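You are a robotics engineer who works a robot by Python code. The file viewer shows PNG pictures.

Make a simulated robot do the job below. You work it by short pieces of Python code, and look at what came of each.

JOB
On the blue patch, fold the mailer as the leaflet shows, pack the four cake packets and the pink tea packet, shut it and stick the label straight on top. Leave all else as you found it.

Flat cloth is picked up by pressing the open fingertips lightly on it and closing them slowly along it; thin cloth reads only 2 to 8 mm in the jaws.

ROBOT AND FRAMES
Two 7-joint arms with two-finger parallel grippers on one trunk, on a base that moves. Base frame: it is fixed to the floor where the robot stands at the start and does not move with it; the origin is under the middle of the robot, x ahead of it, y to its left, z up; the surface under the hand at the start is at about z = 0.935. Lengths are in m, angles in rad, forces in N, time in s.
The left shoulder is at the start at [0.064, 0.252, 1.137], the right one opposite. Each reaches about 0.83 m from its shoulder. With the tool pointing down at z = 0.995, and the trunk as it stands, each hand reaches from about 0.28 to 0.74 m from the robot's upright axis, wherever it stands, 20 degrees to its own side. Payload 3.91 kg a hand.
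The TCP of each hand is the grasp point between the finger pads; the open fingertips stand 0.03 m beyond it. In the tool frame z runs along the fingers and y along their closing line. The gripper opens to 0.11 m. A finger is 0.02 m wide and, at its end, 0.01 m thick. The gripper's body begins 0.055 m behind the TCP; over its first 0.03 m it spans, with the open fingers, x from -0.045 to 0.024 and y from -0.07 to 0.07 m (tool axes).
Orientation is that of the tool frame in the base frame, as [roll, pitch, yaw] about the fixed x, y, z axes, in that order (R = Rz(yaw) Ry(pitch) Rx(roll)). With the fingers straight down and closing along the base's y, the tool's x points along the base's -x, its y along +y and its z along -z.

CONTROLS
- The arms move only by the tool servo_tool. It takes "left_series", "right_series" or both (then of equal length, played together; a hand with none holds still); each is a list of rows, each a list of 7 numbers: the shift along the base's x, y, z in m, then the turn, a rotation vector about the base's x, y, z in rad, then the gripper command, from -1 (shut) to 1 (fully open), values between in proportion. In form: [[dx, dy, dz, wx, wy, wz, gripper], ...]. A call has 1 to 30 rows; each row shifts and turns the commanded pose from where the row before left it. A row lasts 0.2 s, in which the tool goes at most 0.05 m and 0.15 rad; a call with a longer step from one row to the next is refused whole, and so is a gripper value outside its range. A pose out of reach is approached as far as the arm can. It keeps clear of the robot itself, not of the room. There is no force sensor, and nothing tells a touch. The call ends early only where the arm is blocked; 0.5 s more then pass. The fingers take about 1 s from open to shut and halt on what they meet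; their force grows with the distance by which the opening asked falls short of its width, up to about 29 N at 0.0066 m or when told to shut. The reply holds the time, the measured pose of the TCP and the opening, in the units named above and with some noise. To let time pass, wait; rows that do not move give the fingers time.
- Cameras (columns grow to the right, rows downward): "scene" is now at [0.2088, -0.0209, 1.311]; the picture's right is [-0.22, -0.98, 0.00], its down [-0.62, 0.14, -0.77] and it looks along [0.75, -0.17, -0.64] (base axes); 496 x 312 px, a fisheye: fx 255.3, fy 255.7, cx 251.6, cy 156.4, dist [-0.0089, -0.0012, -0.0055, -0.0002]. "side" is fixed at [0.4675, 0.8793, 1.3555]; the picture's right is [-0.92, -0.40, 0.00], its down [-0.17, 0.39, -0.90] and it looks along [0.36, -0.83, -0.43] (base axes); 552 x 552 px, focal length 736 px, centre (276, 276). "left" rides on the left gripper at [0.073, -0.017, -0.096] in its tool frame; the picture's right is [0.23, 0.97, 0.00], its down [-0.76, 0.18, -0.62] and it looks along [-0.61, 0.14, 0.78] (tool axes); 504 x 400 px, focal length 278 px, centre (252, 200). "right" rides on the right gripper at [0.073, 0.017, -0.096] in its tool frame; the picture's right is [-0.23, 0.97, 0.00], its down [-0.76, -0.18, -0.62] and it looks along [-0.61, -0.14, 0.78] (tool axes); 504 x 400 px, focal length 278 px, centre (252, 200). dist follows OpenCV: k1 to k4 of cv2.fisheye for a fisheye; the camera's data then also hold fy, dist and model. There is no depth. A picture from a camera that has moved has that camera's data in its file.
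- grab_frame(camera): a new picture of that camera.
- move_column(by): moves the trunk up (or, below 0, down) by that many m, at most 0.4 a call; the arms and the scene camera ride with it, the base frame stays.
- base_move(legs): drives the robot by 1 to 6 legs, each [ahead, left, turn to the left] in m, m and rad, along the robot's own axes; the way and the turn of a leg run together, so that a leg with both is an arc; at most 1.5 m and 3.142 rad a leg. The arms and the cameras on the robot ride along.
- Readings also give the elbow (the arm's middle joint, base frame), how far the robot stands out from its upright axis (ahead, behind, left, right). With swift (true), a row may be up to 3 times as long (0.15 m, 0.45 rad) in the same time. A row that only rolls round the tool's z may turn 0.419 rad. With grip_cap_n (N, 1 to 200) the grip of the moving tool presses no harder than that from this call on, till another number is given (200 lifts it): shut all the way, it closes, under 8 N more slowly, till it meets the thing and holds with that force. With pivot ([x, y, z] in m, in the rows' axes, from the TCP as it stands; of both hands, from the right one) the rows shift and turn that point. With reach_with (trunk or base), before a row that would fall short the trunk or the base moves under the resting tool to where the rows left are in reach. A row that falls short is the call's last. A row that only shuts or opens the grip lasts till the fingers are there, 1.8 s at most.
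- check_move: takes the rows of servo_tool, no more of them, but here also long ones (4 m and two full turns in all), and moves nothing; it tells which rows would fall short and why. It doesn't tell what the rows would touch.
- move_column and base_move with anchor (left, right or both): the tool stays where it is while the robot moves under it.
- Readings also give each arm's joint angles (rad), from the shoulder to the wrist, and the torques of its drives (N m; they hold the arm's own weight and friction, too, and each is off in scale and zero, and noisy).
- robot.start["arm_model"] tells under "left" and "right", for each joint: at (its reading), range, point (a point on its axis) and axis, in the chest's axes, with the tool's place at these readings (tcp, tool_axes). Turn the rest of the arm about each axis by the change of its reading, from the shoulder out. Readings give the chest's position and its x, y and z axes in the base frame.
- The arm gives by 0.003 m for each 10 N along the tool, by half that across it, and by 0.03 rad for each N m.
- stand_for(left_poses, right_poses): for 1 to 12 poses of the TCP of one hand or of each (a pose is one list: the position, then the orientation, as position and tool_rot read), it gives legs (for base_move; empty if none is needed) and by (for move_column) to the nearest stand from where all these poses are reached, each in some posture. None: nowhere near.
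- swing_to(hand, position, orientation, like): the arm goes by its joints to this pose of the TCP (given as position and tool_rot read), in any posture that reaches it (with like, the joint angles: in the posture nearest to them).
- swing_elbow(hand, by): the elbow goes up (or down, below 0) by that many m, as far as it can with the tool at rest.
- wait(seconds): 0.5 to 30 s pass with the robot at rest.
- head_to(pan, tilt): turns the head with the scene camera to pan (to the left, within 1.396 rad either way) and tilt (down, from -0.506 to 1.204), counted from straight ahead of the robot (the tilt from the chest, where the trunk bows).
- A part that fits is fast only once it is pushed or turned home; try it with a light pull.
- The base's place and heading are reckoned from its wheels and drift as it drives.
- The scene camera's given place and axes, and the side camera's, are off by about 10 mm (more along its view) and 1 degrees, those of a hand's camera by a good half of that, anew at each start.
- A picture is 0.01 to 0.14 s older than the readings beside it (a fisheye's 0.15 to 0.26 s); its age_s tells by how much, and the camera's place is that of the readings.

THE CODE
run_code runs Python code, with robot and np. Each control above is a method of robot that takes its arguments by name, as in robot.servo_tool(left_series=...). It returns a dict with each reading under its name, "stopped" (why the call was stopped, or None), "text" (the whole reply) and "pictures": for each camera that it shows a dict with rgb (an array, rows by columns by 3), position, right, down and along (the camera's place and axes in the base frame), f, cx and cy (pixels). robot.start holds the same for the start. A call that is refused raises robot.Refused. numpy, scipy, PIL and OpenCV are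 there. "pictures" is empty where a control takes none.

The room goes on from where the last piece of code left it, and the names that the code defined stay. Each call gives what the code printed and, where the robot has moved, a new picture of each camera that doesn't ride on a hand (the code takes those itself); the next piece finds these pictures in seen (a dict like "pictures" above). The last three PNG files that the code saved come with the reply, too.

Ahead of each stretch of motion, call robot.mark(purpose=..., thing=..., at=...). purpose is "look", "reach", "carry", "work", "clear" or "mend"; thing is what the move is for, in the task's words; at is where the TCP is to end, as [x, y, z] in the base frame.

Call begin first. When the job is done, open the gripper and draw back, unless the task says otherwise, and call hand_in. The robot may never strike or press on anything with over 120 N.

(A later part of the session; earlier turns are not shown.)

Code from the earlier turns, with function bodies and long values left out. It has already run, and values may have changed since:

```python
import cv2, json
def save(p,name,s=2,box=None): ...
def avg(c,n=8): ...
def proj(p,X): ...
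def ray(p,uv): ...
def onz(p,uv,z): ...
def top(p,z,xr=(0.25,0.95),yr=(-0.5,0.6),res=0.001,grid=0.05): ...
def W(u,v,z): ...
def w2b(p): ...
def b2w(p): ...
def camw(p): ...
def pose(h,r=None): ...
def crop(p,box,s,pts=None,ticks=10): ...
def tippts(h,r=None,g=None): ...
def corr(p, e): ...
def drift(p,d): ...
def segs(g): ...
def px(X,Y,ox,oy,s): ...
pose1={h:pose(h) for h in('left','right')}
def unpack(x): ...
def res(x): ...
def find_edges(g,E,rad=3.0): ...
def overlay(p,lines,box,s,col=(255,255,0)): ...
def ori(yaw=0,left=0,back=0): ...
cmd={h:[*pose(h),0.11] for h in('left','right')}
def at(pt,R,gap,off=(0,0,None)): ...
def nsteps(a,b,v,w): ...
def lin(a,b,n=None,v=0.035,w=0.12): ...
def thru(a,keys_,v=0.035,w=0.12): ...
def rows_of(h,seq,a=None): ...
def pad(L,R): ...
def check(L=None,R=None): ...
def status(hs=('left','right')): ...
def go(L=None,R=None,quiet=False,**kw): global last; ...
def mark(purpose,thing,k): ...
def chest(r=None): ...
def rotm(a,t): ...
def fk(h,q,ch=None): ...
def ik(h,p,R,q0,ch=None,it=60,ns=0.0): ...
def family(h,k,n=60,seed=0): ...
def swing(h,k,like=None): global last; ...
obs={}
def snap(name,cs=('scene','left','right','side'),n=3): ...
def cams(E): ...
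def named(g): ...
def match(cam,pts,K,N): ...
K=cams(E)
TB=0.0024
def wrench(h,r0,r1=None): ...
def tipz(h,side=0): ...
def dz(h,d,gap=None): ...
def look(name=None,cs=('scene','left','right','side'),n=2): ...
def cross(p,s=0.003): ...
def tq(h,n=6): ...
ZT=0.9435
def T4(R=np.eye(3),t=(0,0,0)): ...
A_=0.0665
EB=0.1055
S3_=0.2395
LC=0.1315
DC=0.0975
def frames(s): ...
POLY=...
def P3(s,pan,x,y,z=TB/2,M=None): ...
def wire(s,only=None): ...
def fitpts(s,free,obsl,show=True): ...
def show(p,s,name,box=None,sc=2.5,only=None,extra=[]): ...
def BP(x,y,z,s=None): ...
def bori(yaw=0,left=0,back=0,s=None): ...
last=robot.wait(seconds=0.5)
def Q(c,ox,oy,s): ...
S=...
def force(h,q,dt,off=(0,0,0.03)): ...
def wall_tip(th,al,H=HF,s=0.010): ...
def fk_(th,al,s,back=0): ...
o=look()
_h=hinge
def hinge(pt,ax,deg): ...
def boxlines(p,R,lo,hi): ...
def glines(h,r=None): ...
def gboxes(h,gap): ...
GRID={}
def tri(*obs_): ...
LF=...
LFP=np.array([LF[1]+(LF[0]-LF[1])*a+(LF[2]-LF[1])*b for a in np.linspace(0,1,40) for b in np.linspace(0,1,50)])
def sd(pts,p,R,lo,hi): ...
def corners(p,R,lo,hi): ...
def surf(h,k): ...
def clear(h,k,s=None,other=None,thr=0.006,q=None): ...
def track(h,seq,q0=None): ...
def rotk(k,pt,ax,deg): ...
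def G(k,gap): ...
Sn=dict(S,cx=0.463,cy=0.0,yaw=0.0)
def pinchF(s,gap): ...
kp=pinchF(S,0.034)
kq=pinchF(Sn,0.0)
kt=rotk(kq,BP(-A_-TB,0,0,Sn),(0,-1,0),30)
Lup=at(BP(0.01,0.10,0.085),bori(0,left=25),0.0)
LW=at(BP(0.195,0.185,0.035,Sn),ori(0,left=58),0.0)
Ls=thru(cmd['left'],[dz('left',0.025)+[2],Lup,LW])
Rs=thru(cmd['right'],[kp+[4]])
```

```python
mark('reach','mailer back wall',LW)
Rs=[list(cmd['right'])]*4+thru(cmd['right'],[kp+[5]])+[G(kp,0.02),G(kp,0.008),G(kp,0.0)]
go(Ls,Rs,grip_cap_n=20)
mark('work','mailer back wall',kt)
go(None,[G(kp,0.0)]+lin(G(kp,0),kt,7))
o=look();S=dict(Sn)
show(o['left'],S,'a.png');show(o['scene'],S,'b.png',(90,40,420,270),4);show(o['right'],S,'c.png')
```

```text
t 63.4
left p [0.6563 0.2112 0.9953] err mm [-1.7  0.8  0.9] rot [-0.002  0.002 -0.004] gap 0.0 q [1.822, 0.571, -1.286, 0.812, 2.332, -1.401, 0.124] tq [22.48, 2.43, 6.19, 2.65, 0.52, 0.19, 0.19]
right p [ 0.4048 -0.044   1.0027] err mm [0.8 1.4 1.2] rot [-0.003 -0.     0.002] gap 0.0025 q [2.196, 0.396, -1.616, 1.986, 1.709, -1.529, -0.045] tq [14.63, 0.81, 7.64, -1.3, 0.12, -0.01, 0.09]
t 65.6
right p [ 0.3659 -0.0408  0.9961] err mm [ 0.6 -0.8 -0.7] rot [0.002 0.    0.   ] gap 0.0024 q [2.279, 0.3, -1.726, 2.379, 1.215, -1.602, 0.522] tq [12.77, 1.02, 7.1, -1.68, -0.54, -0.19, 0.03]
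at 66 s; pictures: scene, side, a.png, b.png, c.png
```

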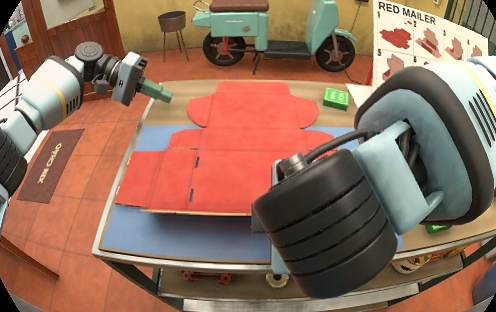

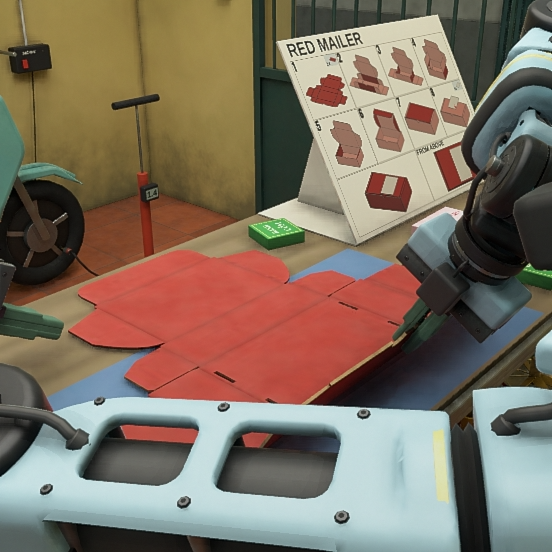

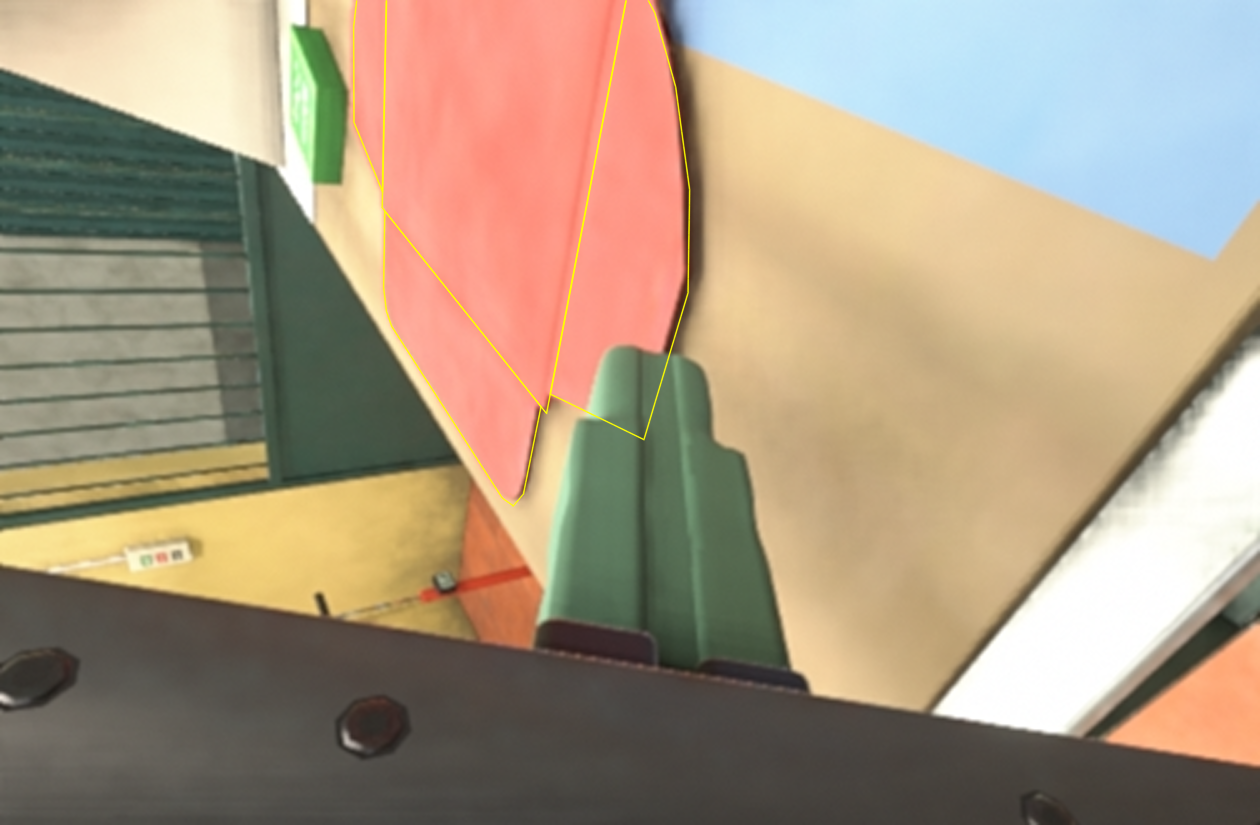

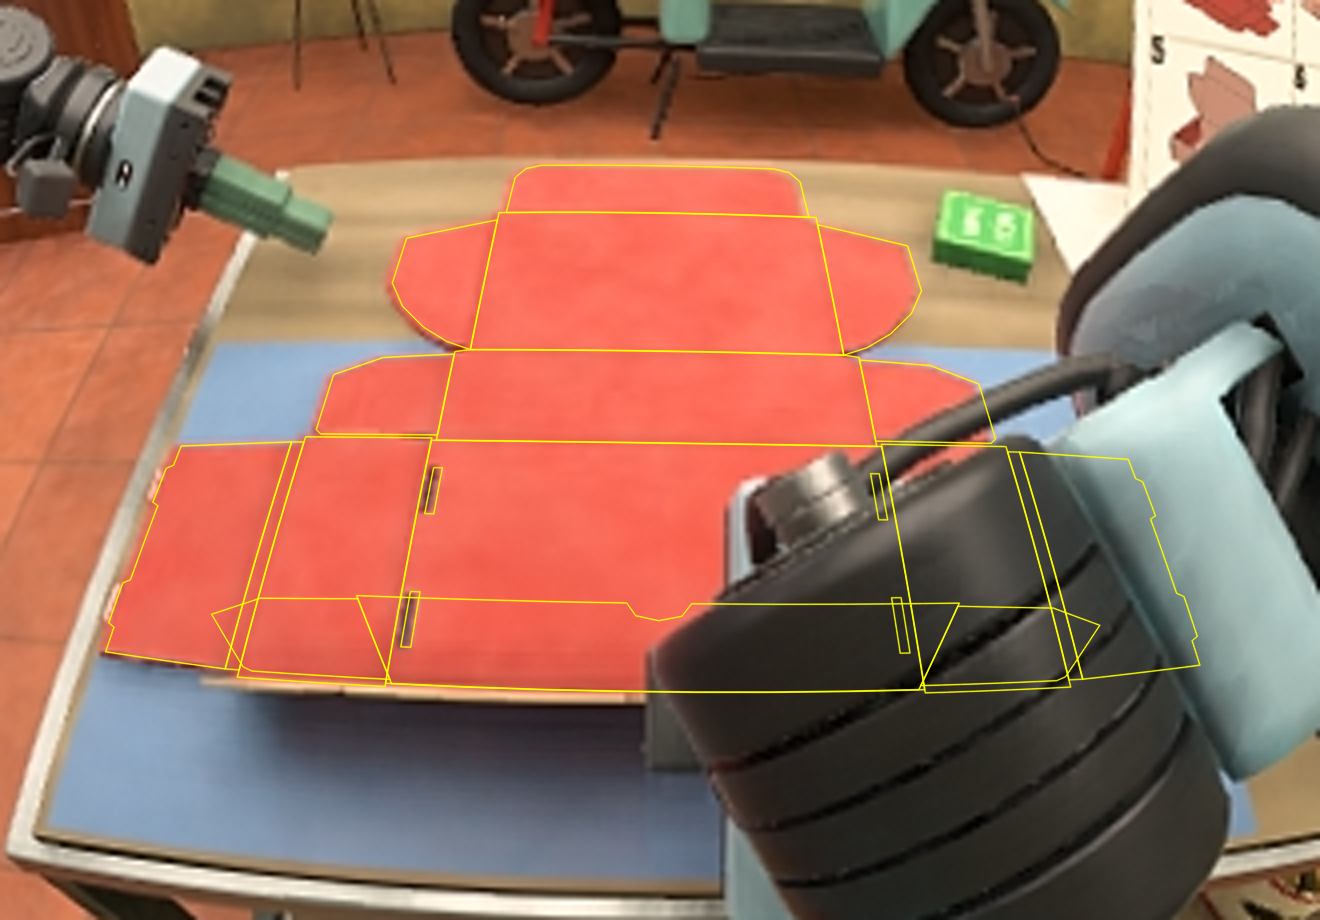

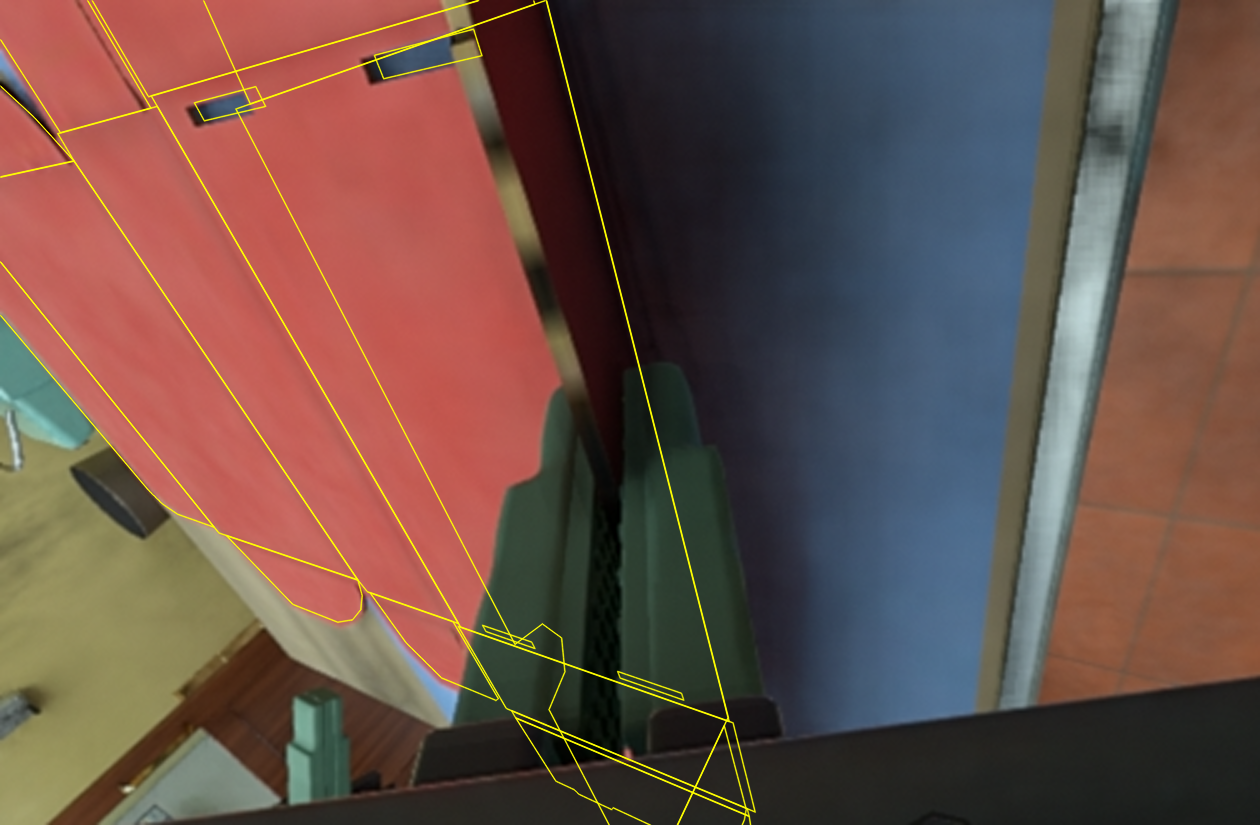

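```python
S['F']=60
show(o['side'],S,'a.png',(50,230,420,430),4.5)
save(o['side'],'b.png',4.5,(50,230,420,430))
save(o['left'],'c.png',5,(110,0,330,220))
```

```text
at 66 s; pictures: a.png, b.png, c.png
```

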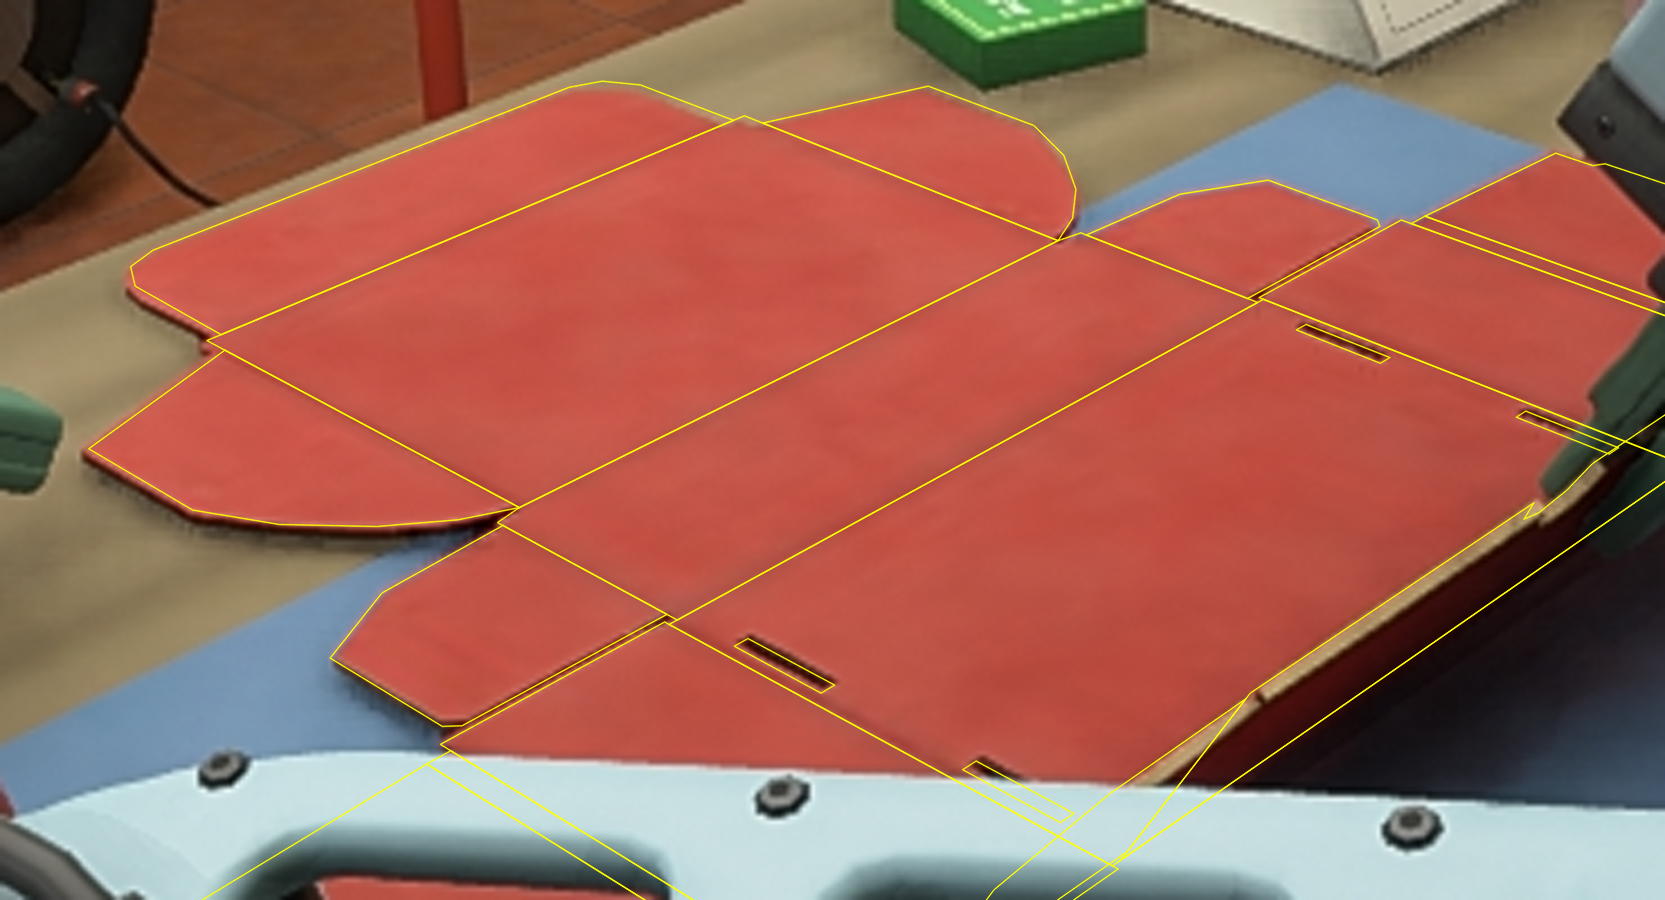

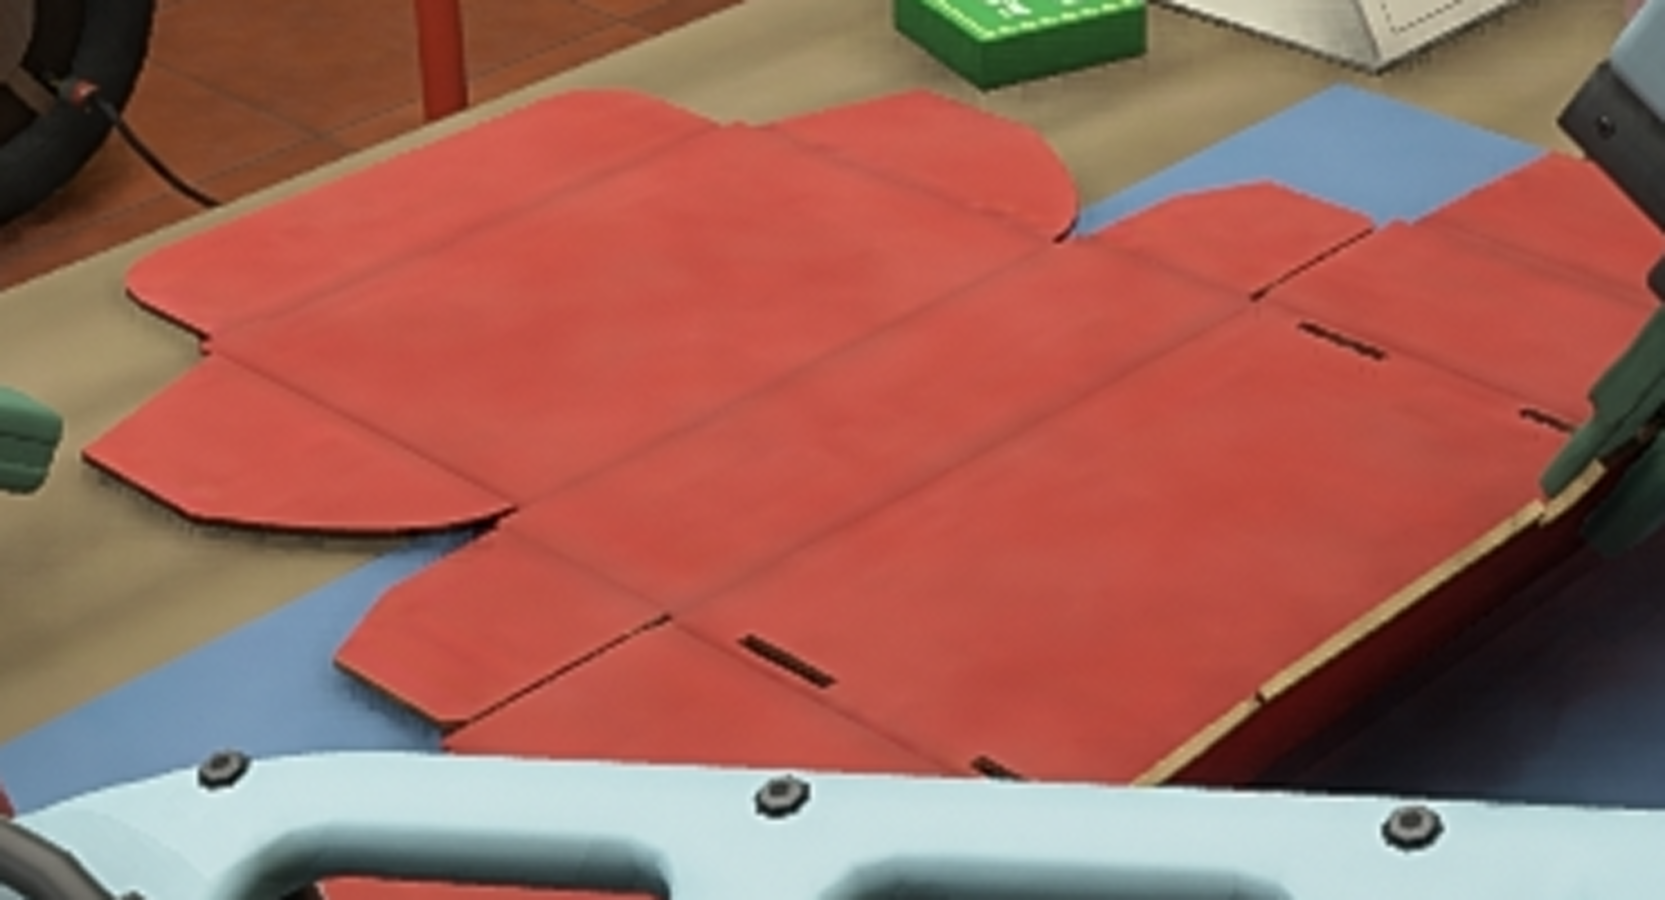

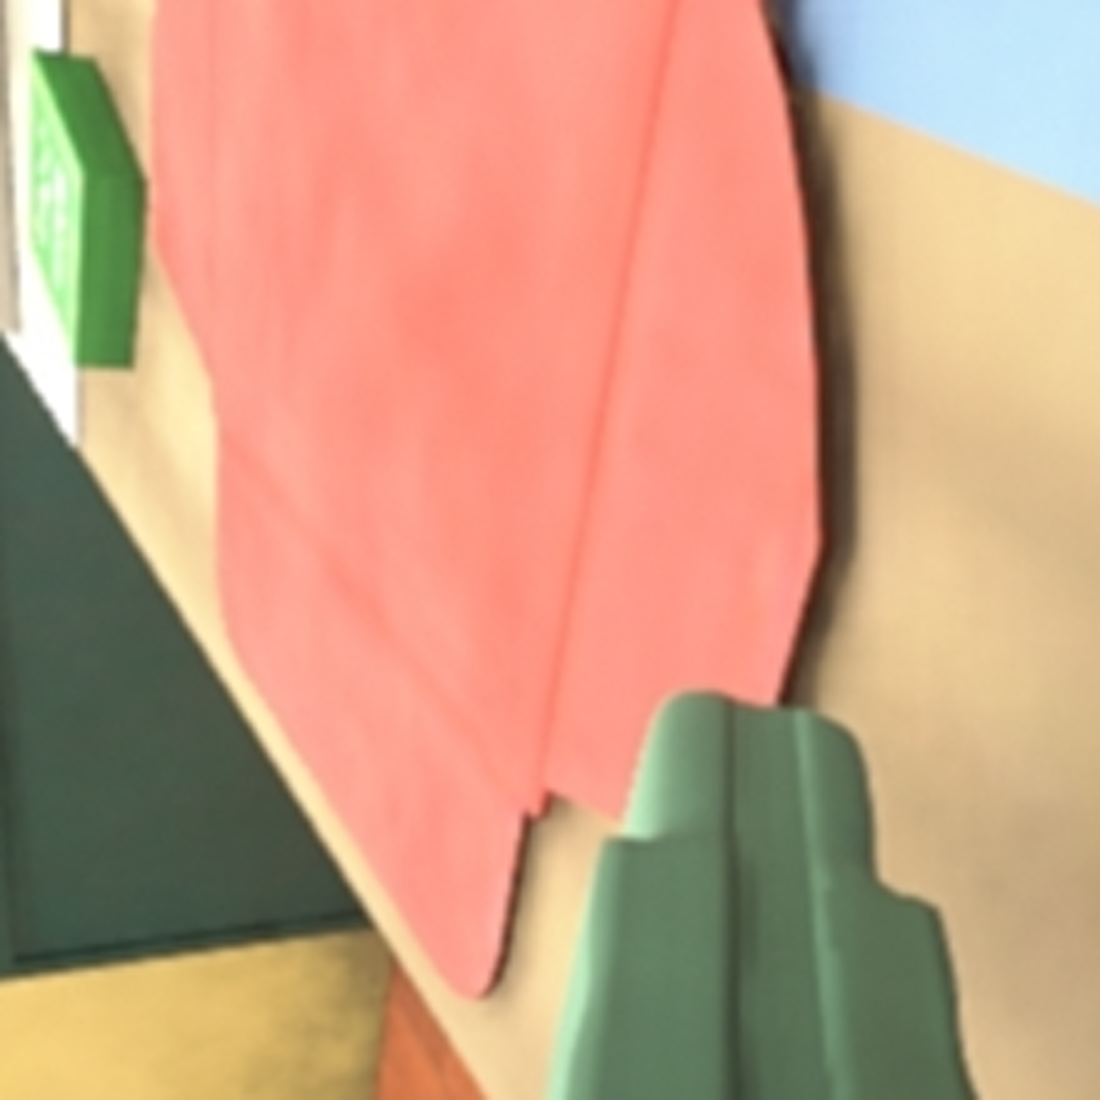

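```python
kt2=rotk(kq,BP(-A_-TB,0,0,Sn),(0,-1,0),42);kt2[0]=kt2[0]+[0.012,0,0.022]
sq=lin(cmd['right'],kt2,4)
print([ (np.round(q,2),round(e,4)) for q,e in track('right',sq)][-1])
if 'every row' in check(None,sq):
    mark('work','mailer back wall',kt2)
    go(None,sq)
    o=look()
    save(o['side'],'a.png',3.5,(0,200,460,460));save(o['left'],'b.png',2.5,(0,0,504,330))
```

```text
(array([ 2.32,  0.23, -1.78,  2.45,  1.05, -1.71,  0.66]), np.float64(0.0))
CHECK: every row is in reach
t 66.9
right p [ 0.3675 -0.0401  1.0091] err mm [ 0.  -0.1  0.4] rot [-0.     0.002  0.   ] gap 0.0024 q [2.351, 0.229, -1.791, 2.447, 1.07, -1.691, 0.661] tq [13.15, 1.02, 6.28, -1.78, -0.79, -0.55, 0.1]
at 68 s; pictures: scene, side, a.png, b.png
```

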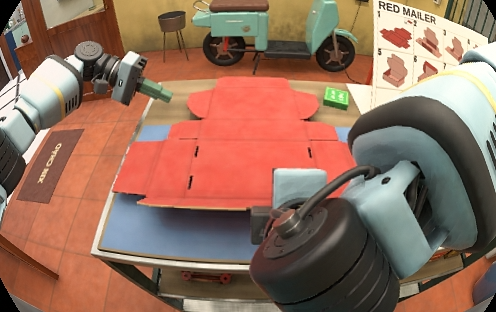

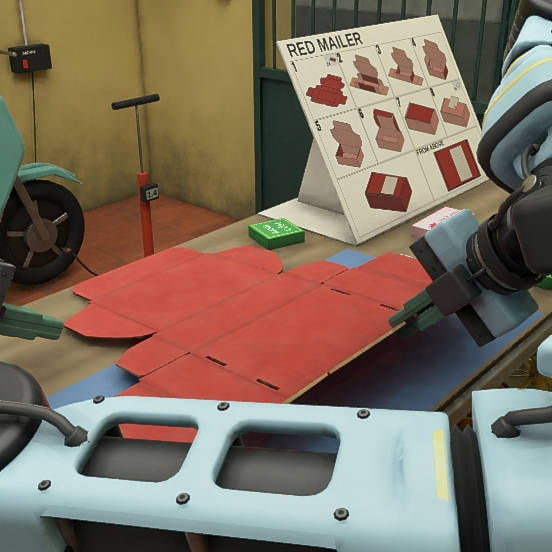

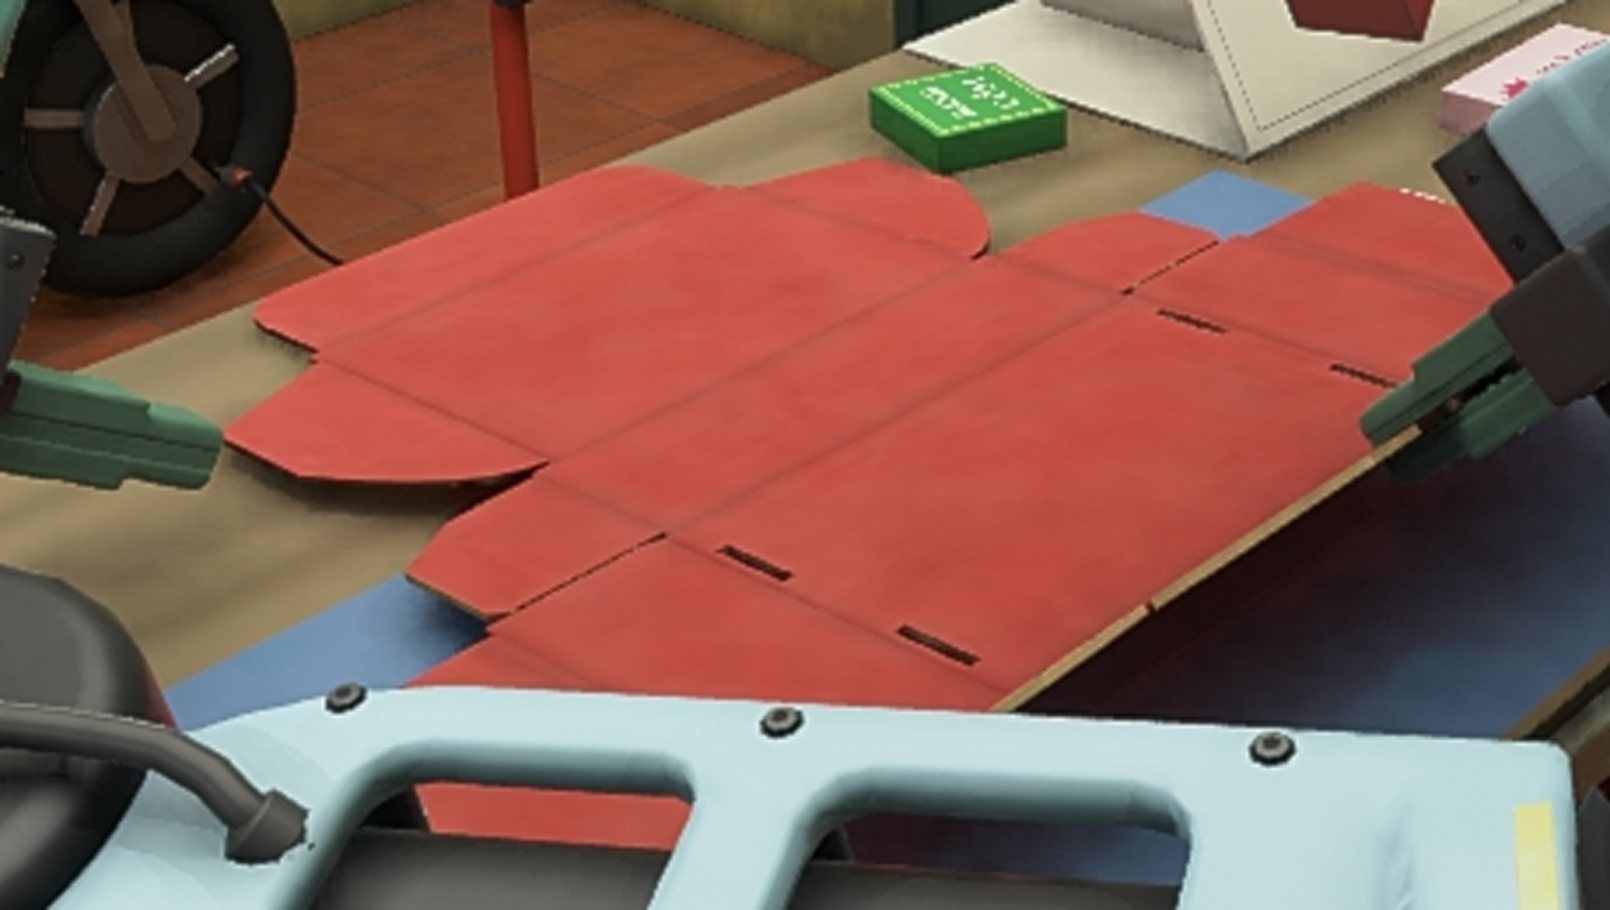

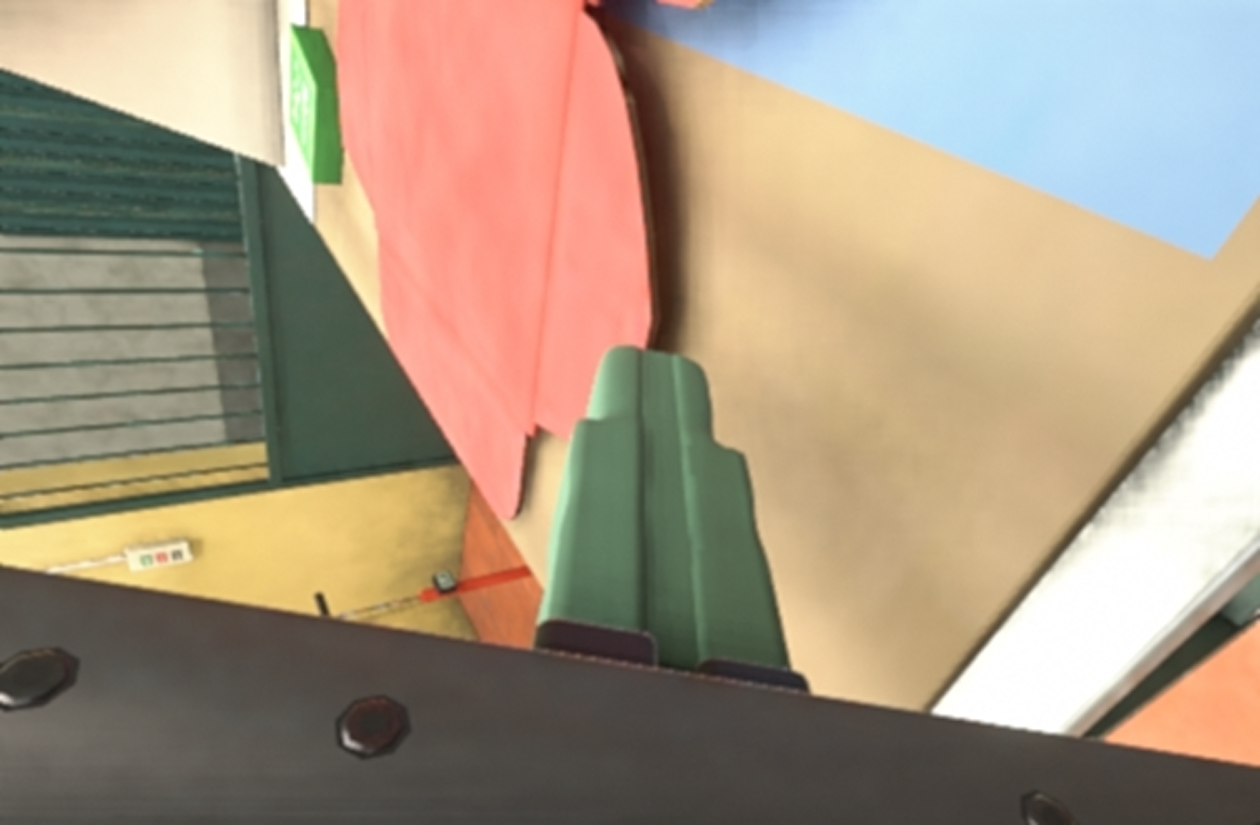

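```python
_frames=frames
def frames(s):
    M=_frames(s)
    if s.get('pitch',0) or s.get('dz',0) or s.get('roll',0):
        B=M['base'];D=T4(t=(0,0,s.get('dz',0)*1e-3))@B@_h((-A_,0,0),(0,-1,0),s.get('pitch',0))@_h((0,0,0),(1,0,0),s.get('roll',0))@np.linalg.inv(B)
        M={k:D@v for k,v in M.items()}
    return M
S.update(pitch=0,dz=22,roll=0,F=50,cx=0.475)
b=Q(o['side'],0,200,3.5);c=Q(o['left'],0,0,2.5)
S=fitpts(S,['cx','cy','yaw','dz','pitch','roll','B','Lid','F'],[b('base',(0.035,0.102),754,562),b('base',(-0.035,0.102),937,645),b('base',(0.035,-0.102),1192,321),b('DL',(0.233,0.151),224,432),b('DL',(0.189,0.151),303,474),b('DR',(0.233,-0.151),872,157),b('Lid',(LC,DC),548,463),b('BL',(0.1125,0.168),405,572),b('F',(-0.13,EB),1148,603),b('T',(0.300,0.092),254,318),
 c('DL',(0.189,0.151),652,325),c('DL',(0.251,DC),537,424),c('Lid',(LC,DC),583,8)])
for x_,y_ in((0.168,0.141),(0.189,0.151),(0.233,0.151)): print(np.round(P3(S,'DL',x_,y_,-TB/2)-[0,0,ZT],4))
for dzz,dx,ln in((0.05,0.01,42),(0.06,0.02,42),(0.07,0.02,40)):
    k=rotk(kq,BP(-A_-TB,0,0,Sn),(0,-1,0),ln);k[0]=k[0]+[0.012+dx,0,0.022+dzz];check(None,lin(cmd['right'],k,4))
```

```text
{'cx': 0.4735, 'cy': 0.0007, 'yaw': 0.3602, 'dz': 19.7166, 'pitch': -1.9854, 'roll': 0.1569, 'B': -1.6434, 'Lid': 0.2088, 'F': 46.2915} [0.8, -0.0, 0.1, 0.8, 0.3, 0.0, -1.3, -0.0, -1.2, -0.9, 0.2, -0.5, 1.1, -1.2, -0.5, -0.9, 0.8, -0.5, 1.0, 0.1, 1.0, 2.6, -0.1, -1.1, 1.0, 0.1]
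[0.6403 0.1427 0.0092]
[0.6612 0.1529 0.008 ]
[0.7051 0.1532 0.0054]
CHECK: every row is in reach
CHECK: every row is in reach
CHECK: every row is in reach
at 68 s; pictures: scene, side
```

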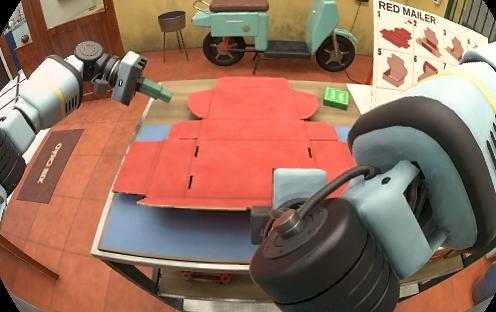

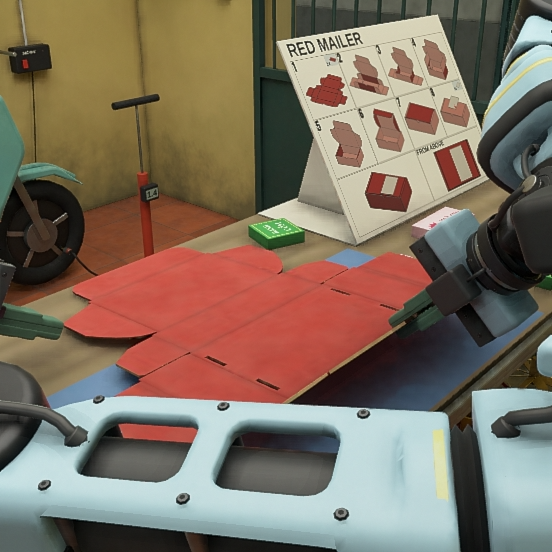

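```python
k=rotk(kq,BP(-A_-TB,0,0,Sn),(0,-1,0),42);k[0]=k[0]+[0.018,0,0.092]
RLs=ori(0,left=56)
LW2=at([0.640,0.165,ZT+0.012],RLs,0.0)
print(clear('left',LW2))
Rs=lin(cmd['right'],k,5);Ls=lin(cmd['left'],LW2,5)
if 'every row' in check(Ls,Rs):
    mark('reach','mailer back wall',LW2)
    go(Ls,Rs)
    o=look()
    save(o['side'],'a.png',3.5,(0,150,460,460));save(o['left'],'b.png',2.5,(0,0,504,330))
```

```text
f+/table:4
CHECK: every row is in reach
t 68.9
left p [0.64   0.1905 0.9713] err mm [-0.   0.6 -1. ] rot [-0.001  0.002 -0.003] gap 0.0 q [1.829, 0.644, -1.339, 1.026, 2.321, -1.272, 0.208] tq [21.33, 2.96, 7.63, 2.87, 0.57, 0.22, 0.2]
right p [ 0.3725 -0.0404  1.0783] err mm [-0.9 -0.4 -0.4] rot [-0.001 -0.     0.001] gap 0.0024 q [2.485, 0.298, -1.587, 2.398, 1.295, -1.714, 0.511] tq [11.97, 1.22, 6.25, -2.99, -0.84, -0.43, 0.05]
at 69 s; pictures: scene, side, a.png, b.png
```

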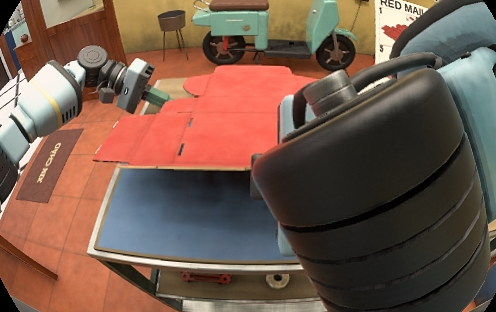

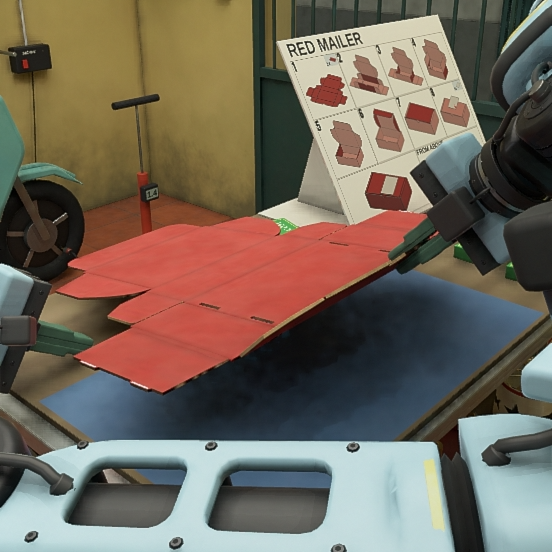

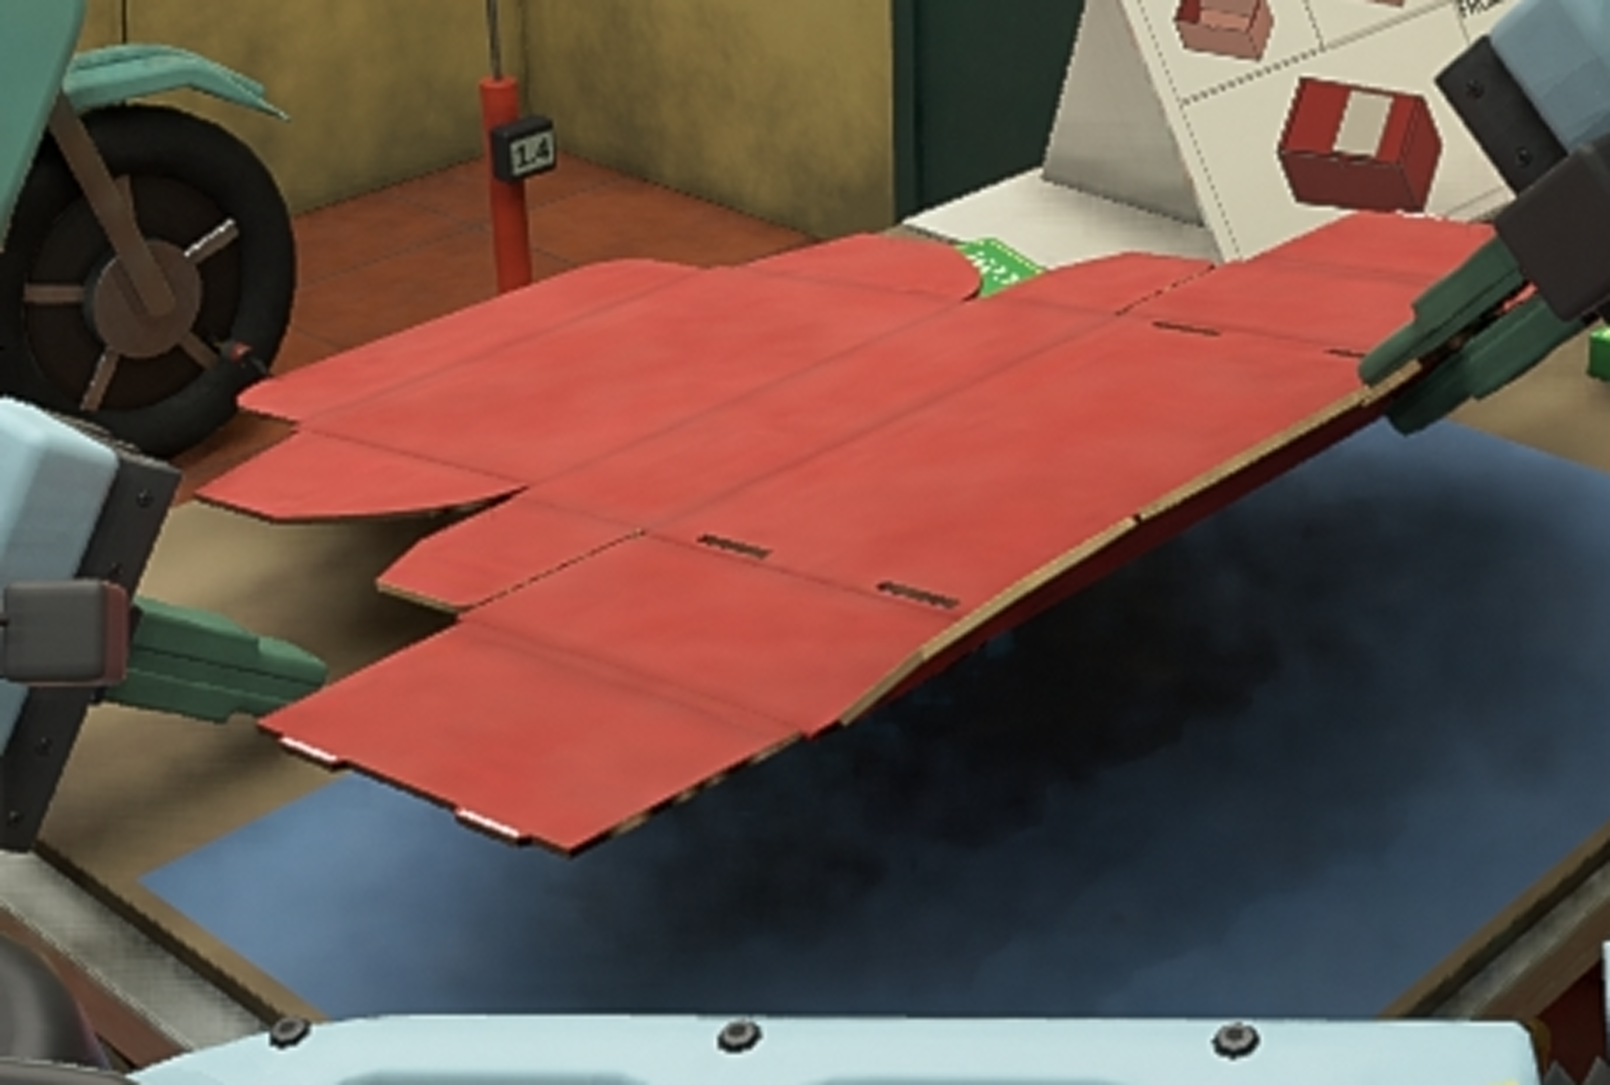

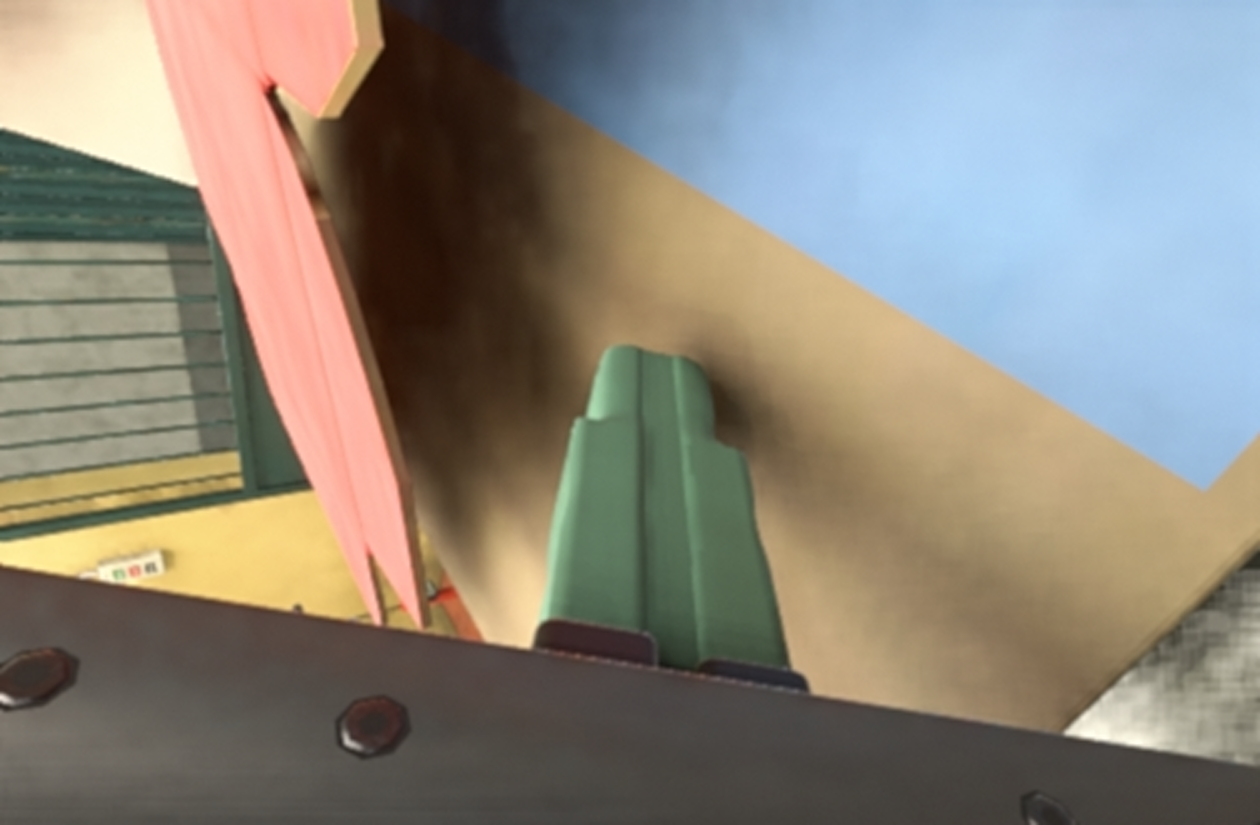

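```python
S.update(dz=90,pitch=-4,cx=0.48)
b=Q(o['side'],0,150,3.5);c=Q(o['left'],0,0,2.5)
S=fitpts(S,['cx','cy','yaw','dz','pitch','roll','B','Lid','F','L','L2'],[b('base',(0.035,0.102),734,546),b('base',(-0.035,0.102),917,594),b('base',(0.035,-0.102),1187,328),b('DL',(0.233,0.151),197,493),b('DL',(0.189,0.151),275,518),b('DR',(0.233,-0.151),865,233),b('Lid',(LC,DC),527,487),b('BL',(0.1125,0.168),377,586),b('F',(-0.13,EB),1136,514),b('T',(0.300,0.092),237,402),
 b('L2',(0.061,S3_),259,724),b('L2',(-0.061,S3_),572,850),c('DL',(0.189,0.151),402,487),c('DL',(0.251,DC),370,552),c('Lid',(LC,DC),268,87),c('BL',(0.1125,0.168),357,47)])
for x_,y_ in((0.168,0.141),(0.189,0.151),(0.233,0.151)): print(np.round(P3(S,'DL',x_,y_,-TB/2)-[0,0,ZT],4))
print(P3(S,'T',0.315,0)[2]-ZT)
```

```text
{'cx': 0.479, 'cy': 0.0015, 'yaw': 0.4931, 'dz': 91.226, 'pitch': -8.0693, 'roll': 0.321, 'B': -2.3391, 'Lid': 1.652, 'F': 38.9012, 'L': 1.9915, 'L2': -5.2951} [0.2, -0.6, 0.5, 0.1, -0.2, 0.1, -0.6, -0.1, -0.5, -0.6, -0.5, 0.8, 0.8, 0.2, -0.8, -1.5, 2.1, -0.8, 0.6, 0.7, -0.3, -0.7, 0.3, 0.6, 0.3, 3.5, -1.5, -4.6, -1.3, -2.2, 3.4, 0.5]
[0.6429 0.1439 0.0561]
[0.6636 0.1541 0.0529]
[0.7071 0.1545 0.0462]
0.035266427533428346
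at 69 s; pictures: none, as the robot has not moved
```

```python
LI=at([0.662,0.128,ZT+0.012],ori(0,left=57),0.0)
LI2=at([0.662,0.127,ZT+0.012],ori(0,left=57),0.0)
print(clear('left',LI))
hp=BP(-A_,0,TB,Sn)
def tiltF(deg,dz_=0): 
    k=rotk(kq,hp,(0,1,0),deg);k[0]=k[0]+[0,0,dz_];return k
mark('reach','mailer back wall',LI)
go(lin(cmd['left'],LI,3),None)
kd=tiltF(-12,0.002)
Rs=lin(cmd['right'],kd,7)+[tiltF(d) for d in(-4,4,12,20,28,35,41,46)]
S=dict(Sn,F=136,B=12,pitch=0,dz=0,roll=0)
print(clear('right',Rs[-1],other=LI))
if 'every row' in check(None,Rs):
    mark('work','mailer front wall',Rs[-1])
    go(None,Rs)
    o=look()
    show(o['side'],S,'a.png',(0,150,520,460),3);show(o['left'],S,'b.png');show(o['right'],S,'c.png')
```

```text
f+/table:4 F-/DL:3
t 70.0
left p [0.6625 0.1534 0.9716] err mm [ 0.5  0.3 -0.2] rot [ 0.005 -0.    -0.003] gap 0.0 q [1.84, 0.504, -1.325, 0.869, 2.304, -1.29, 0.192] tq [22.39, 1.83, 6.98, 2.99, 0.55, 0.29, 0.14]
f+/F:-1 f-/F:-2 F+/F:-0 F-/F:-2
CHECK: every row is in reach
t 73.3
right p [ 0.4355 -0.0388  0.9872] err mm [0.6 1.2 1.1] rot [ 0.006 -0.001  0.   ] gap 0.0025 q [1.986, 0.218, -1.546, 1.279, 2.239, -1.92, -0.379] tq [17.67, -0.88, 6.59, -0.04, 0.49, -0.1, 0.09]
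at 73 s; pictures: scene, side, a.png, b.png, c.png
```

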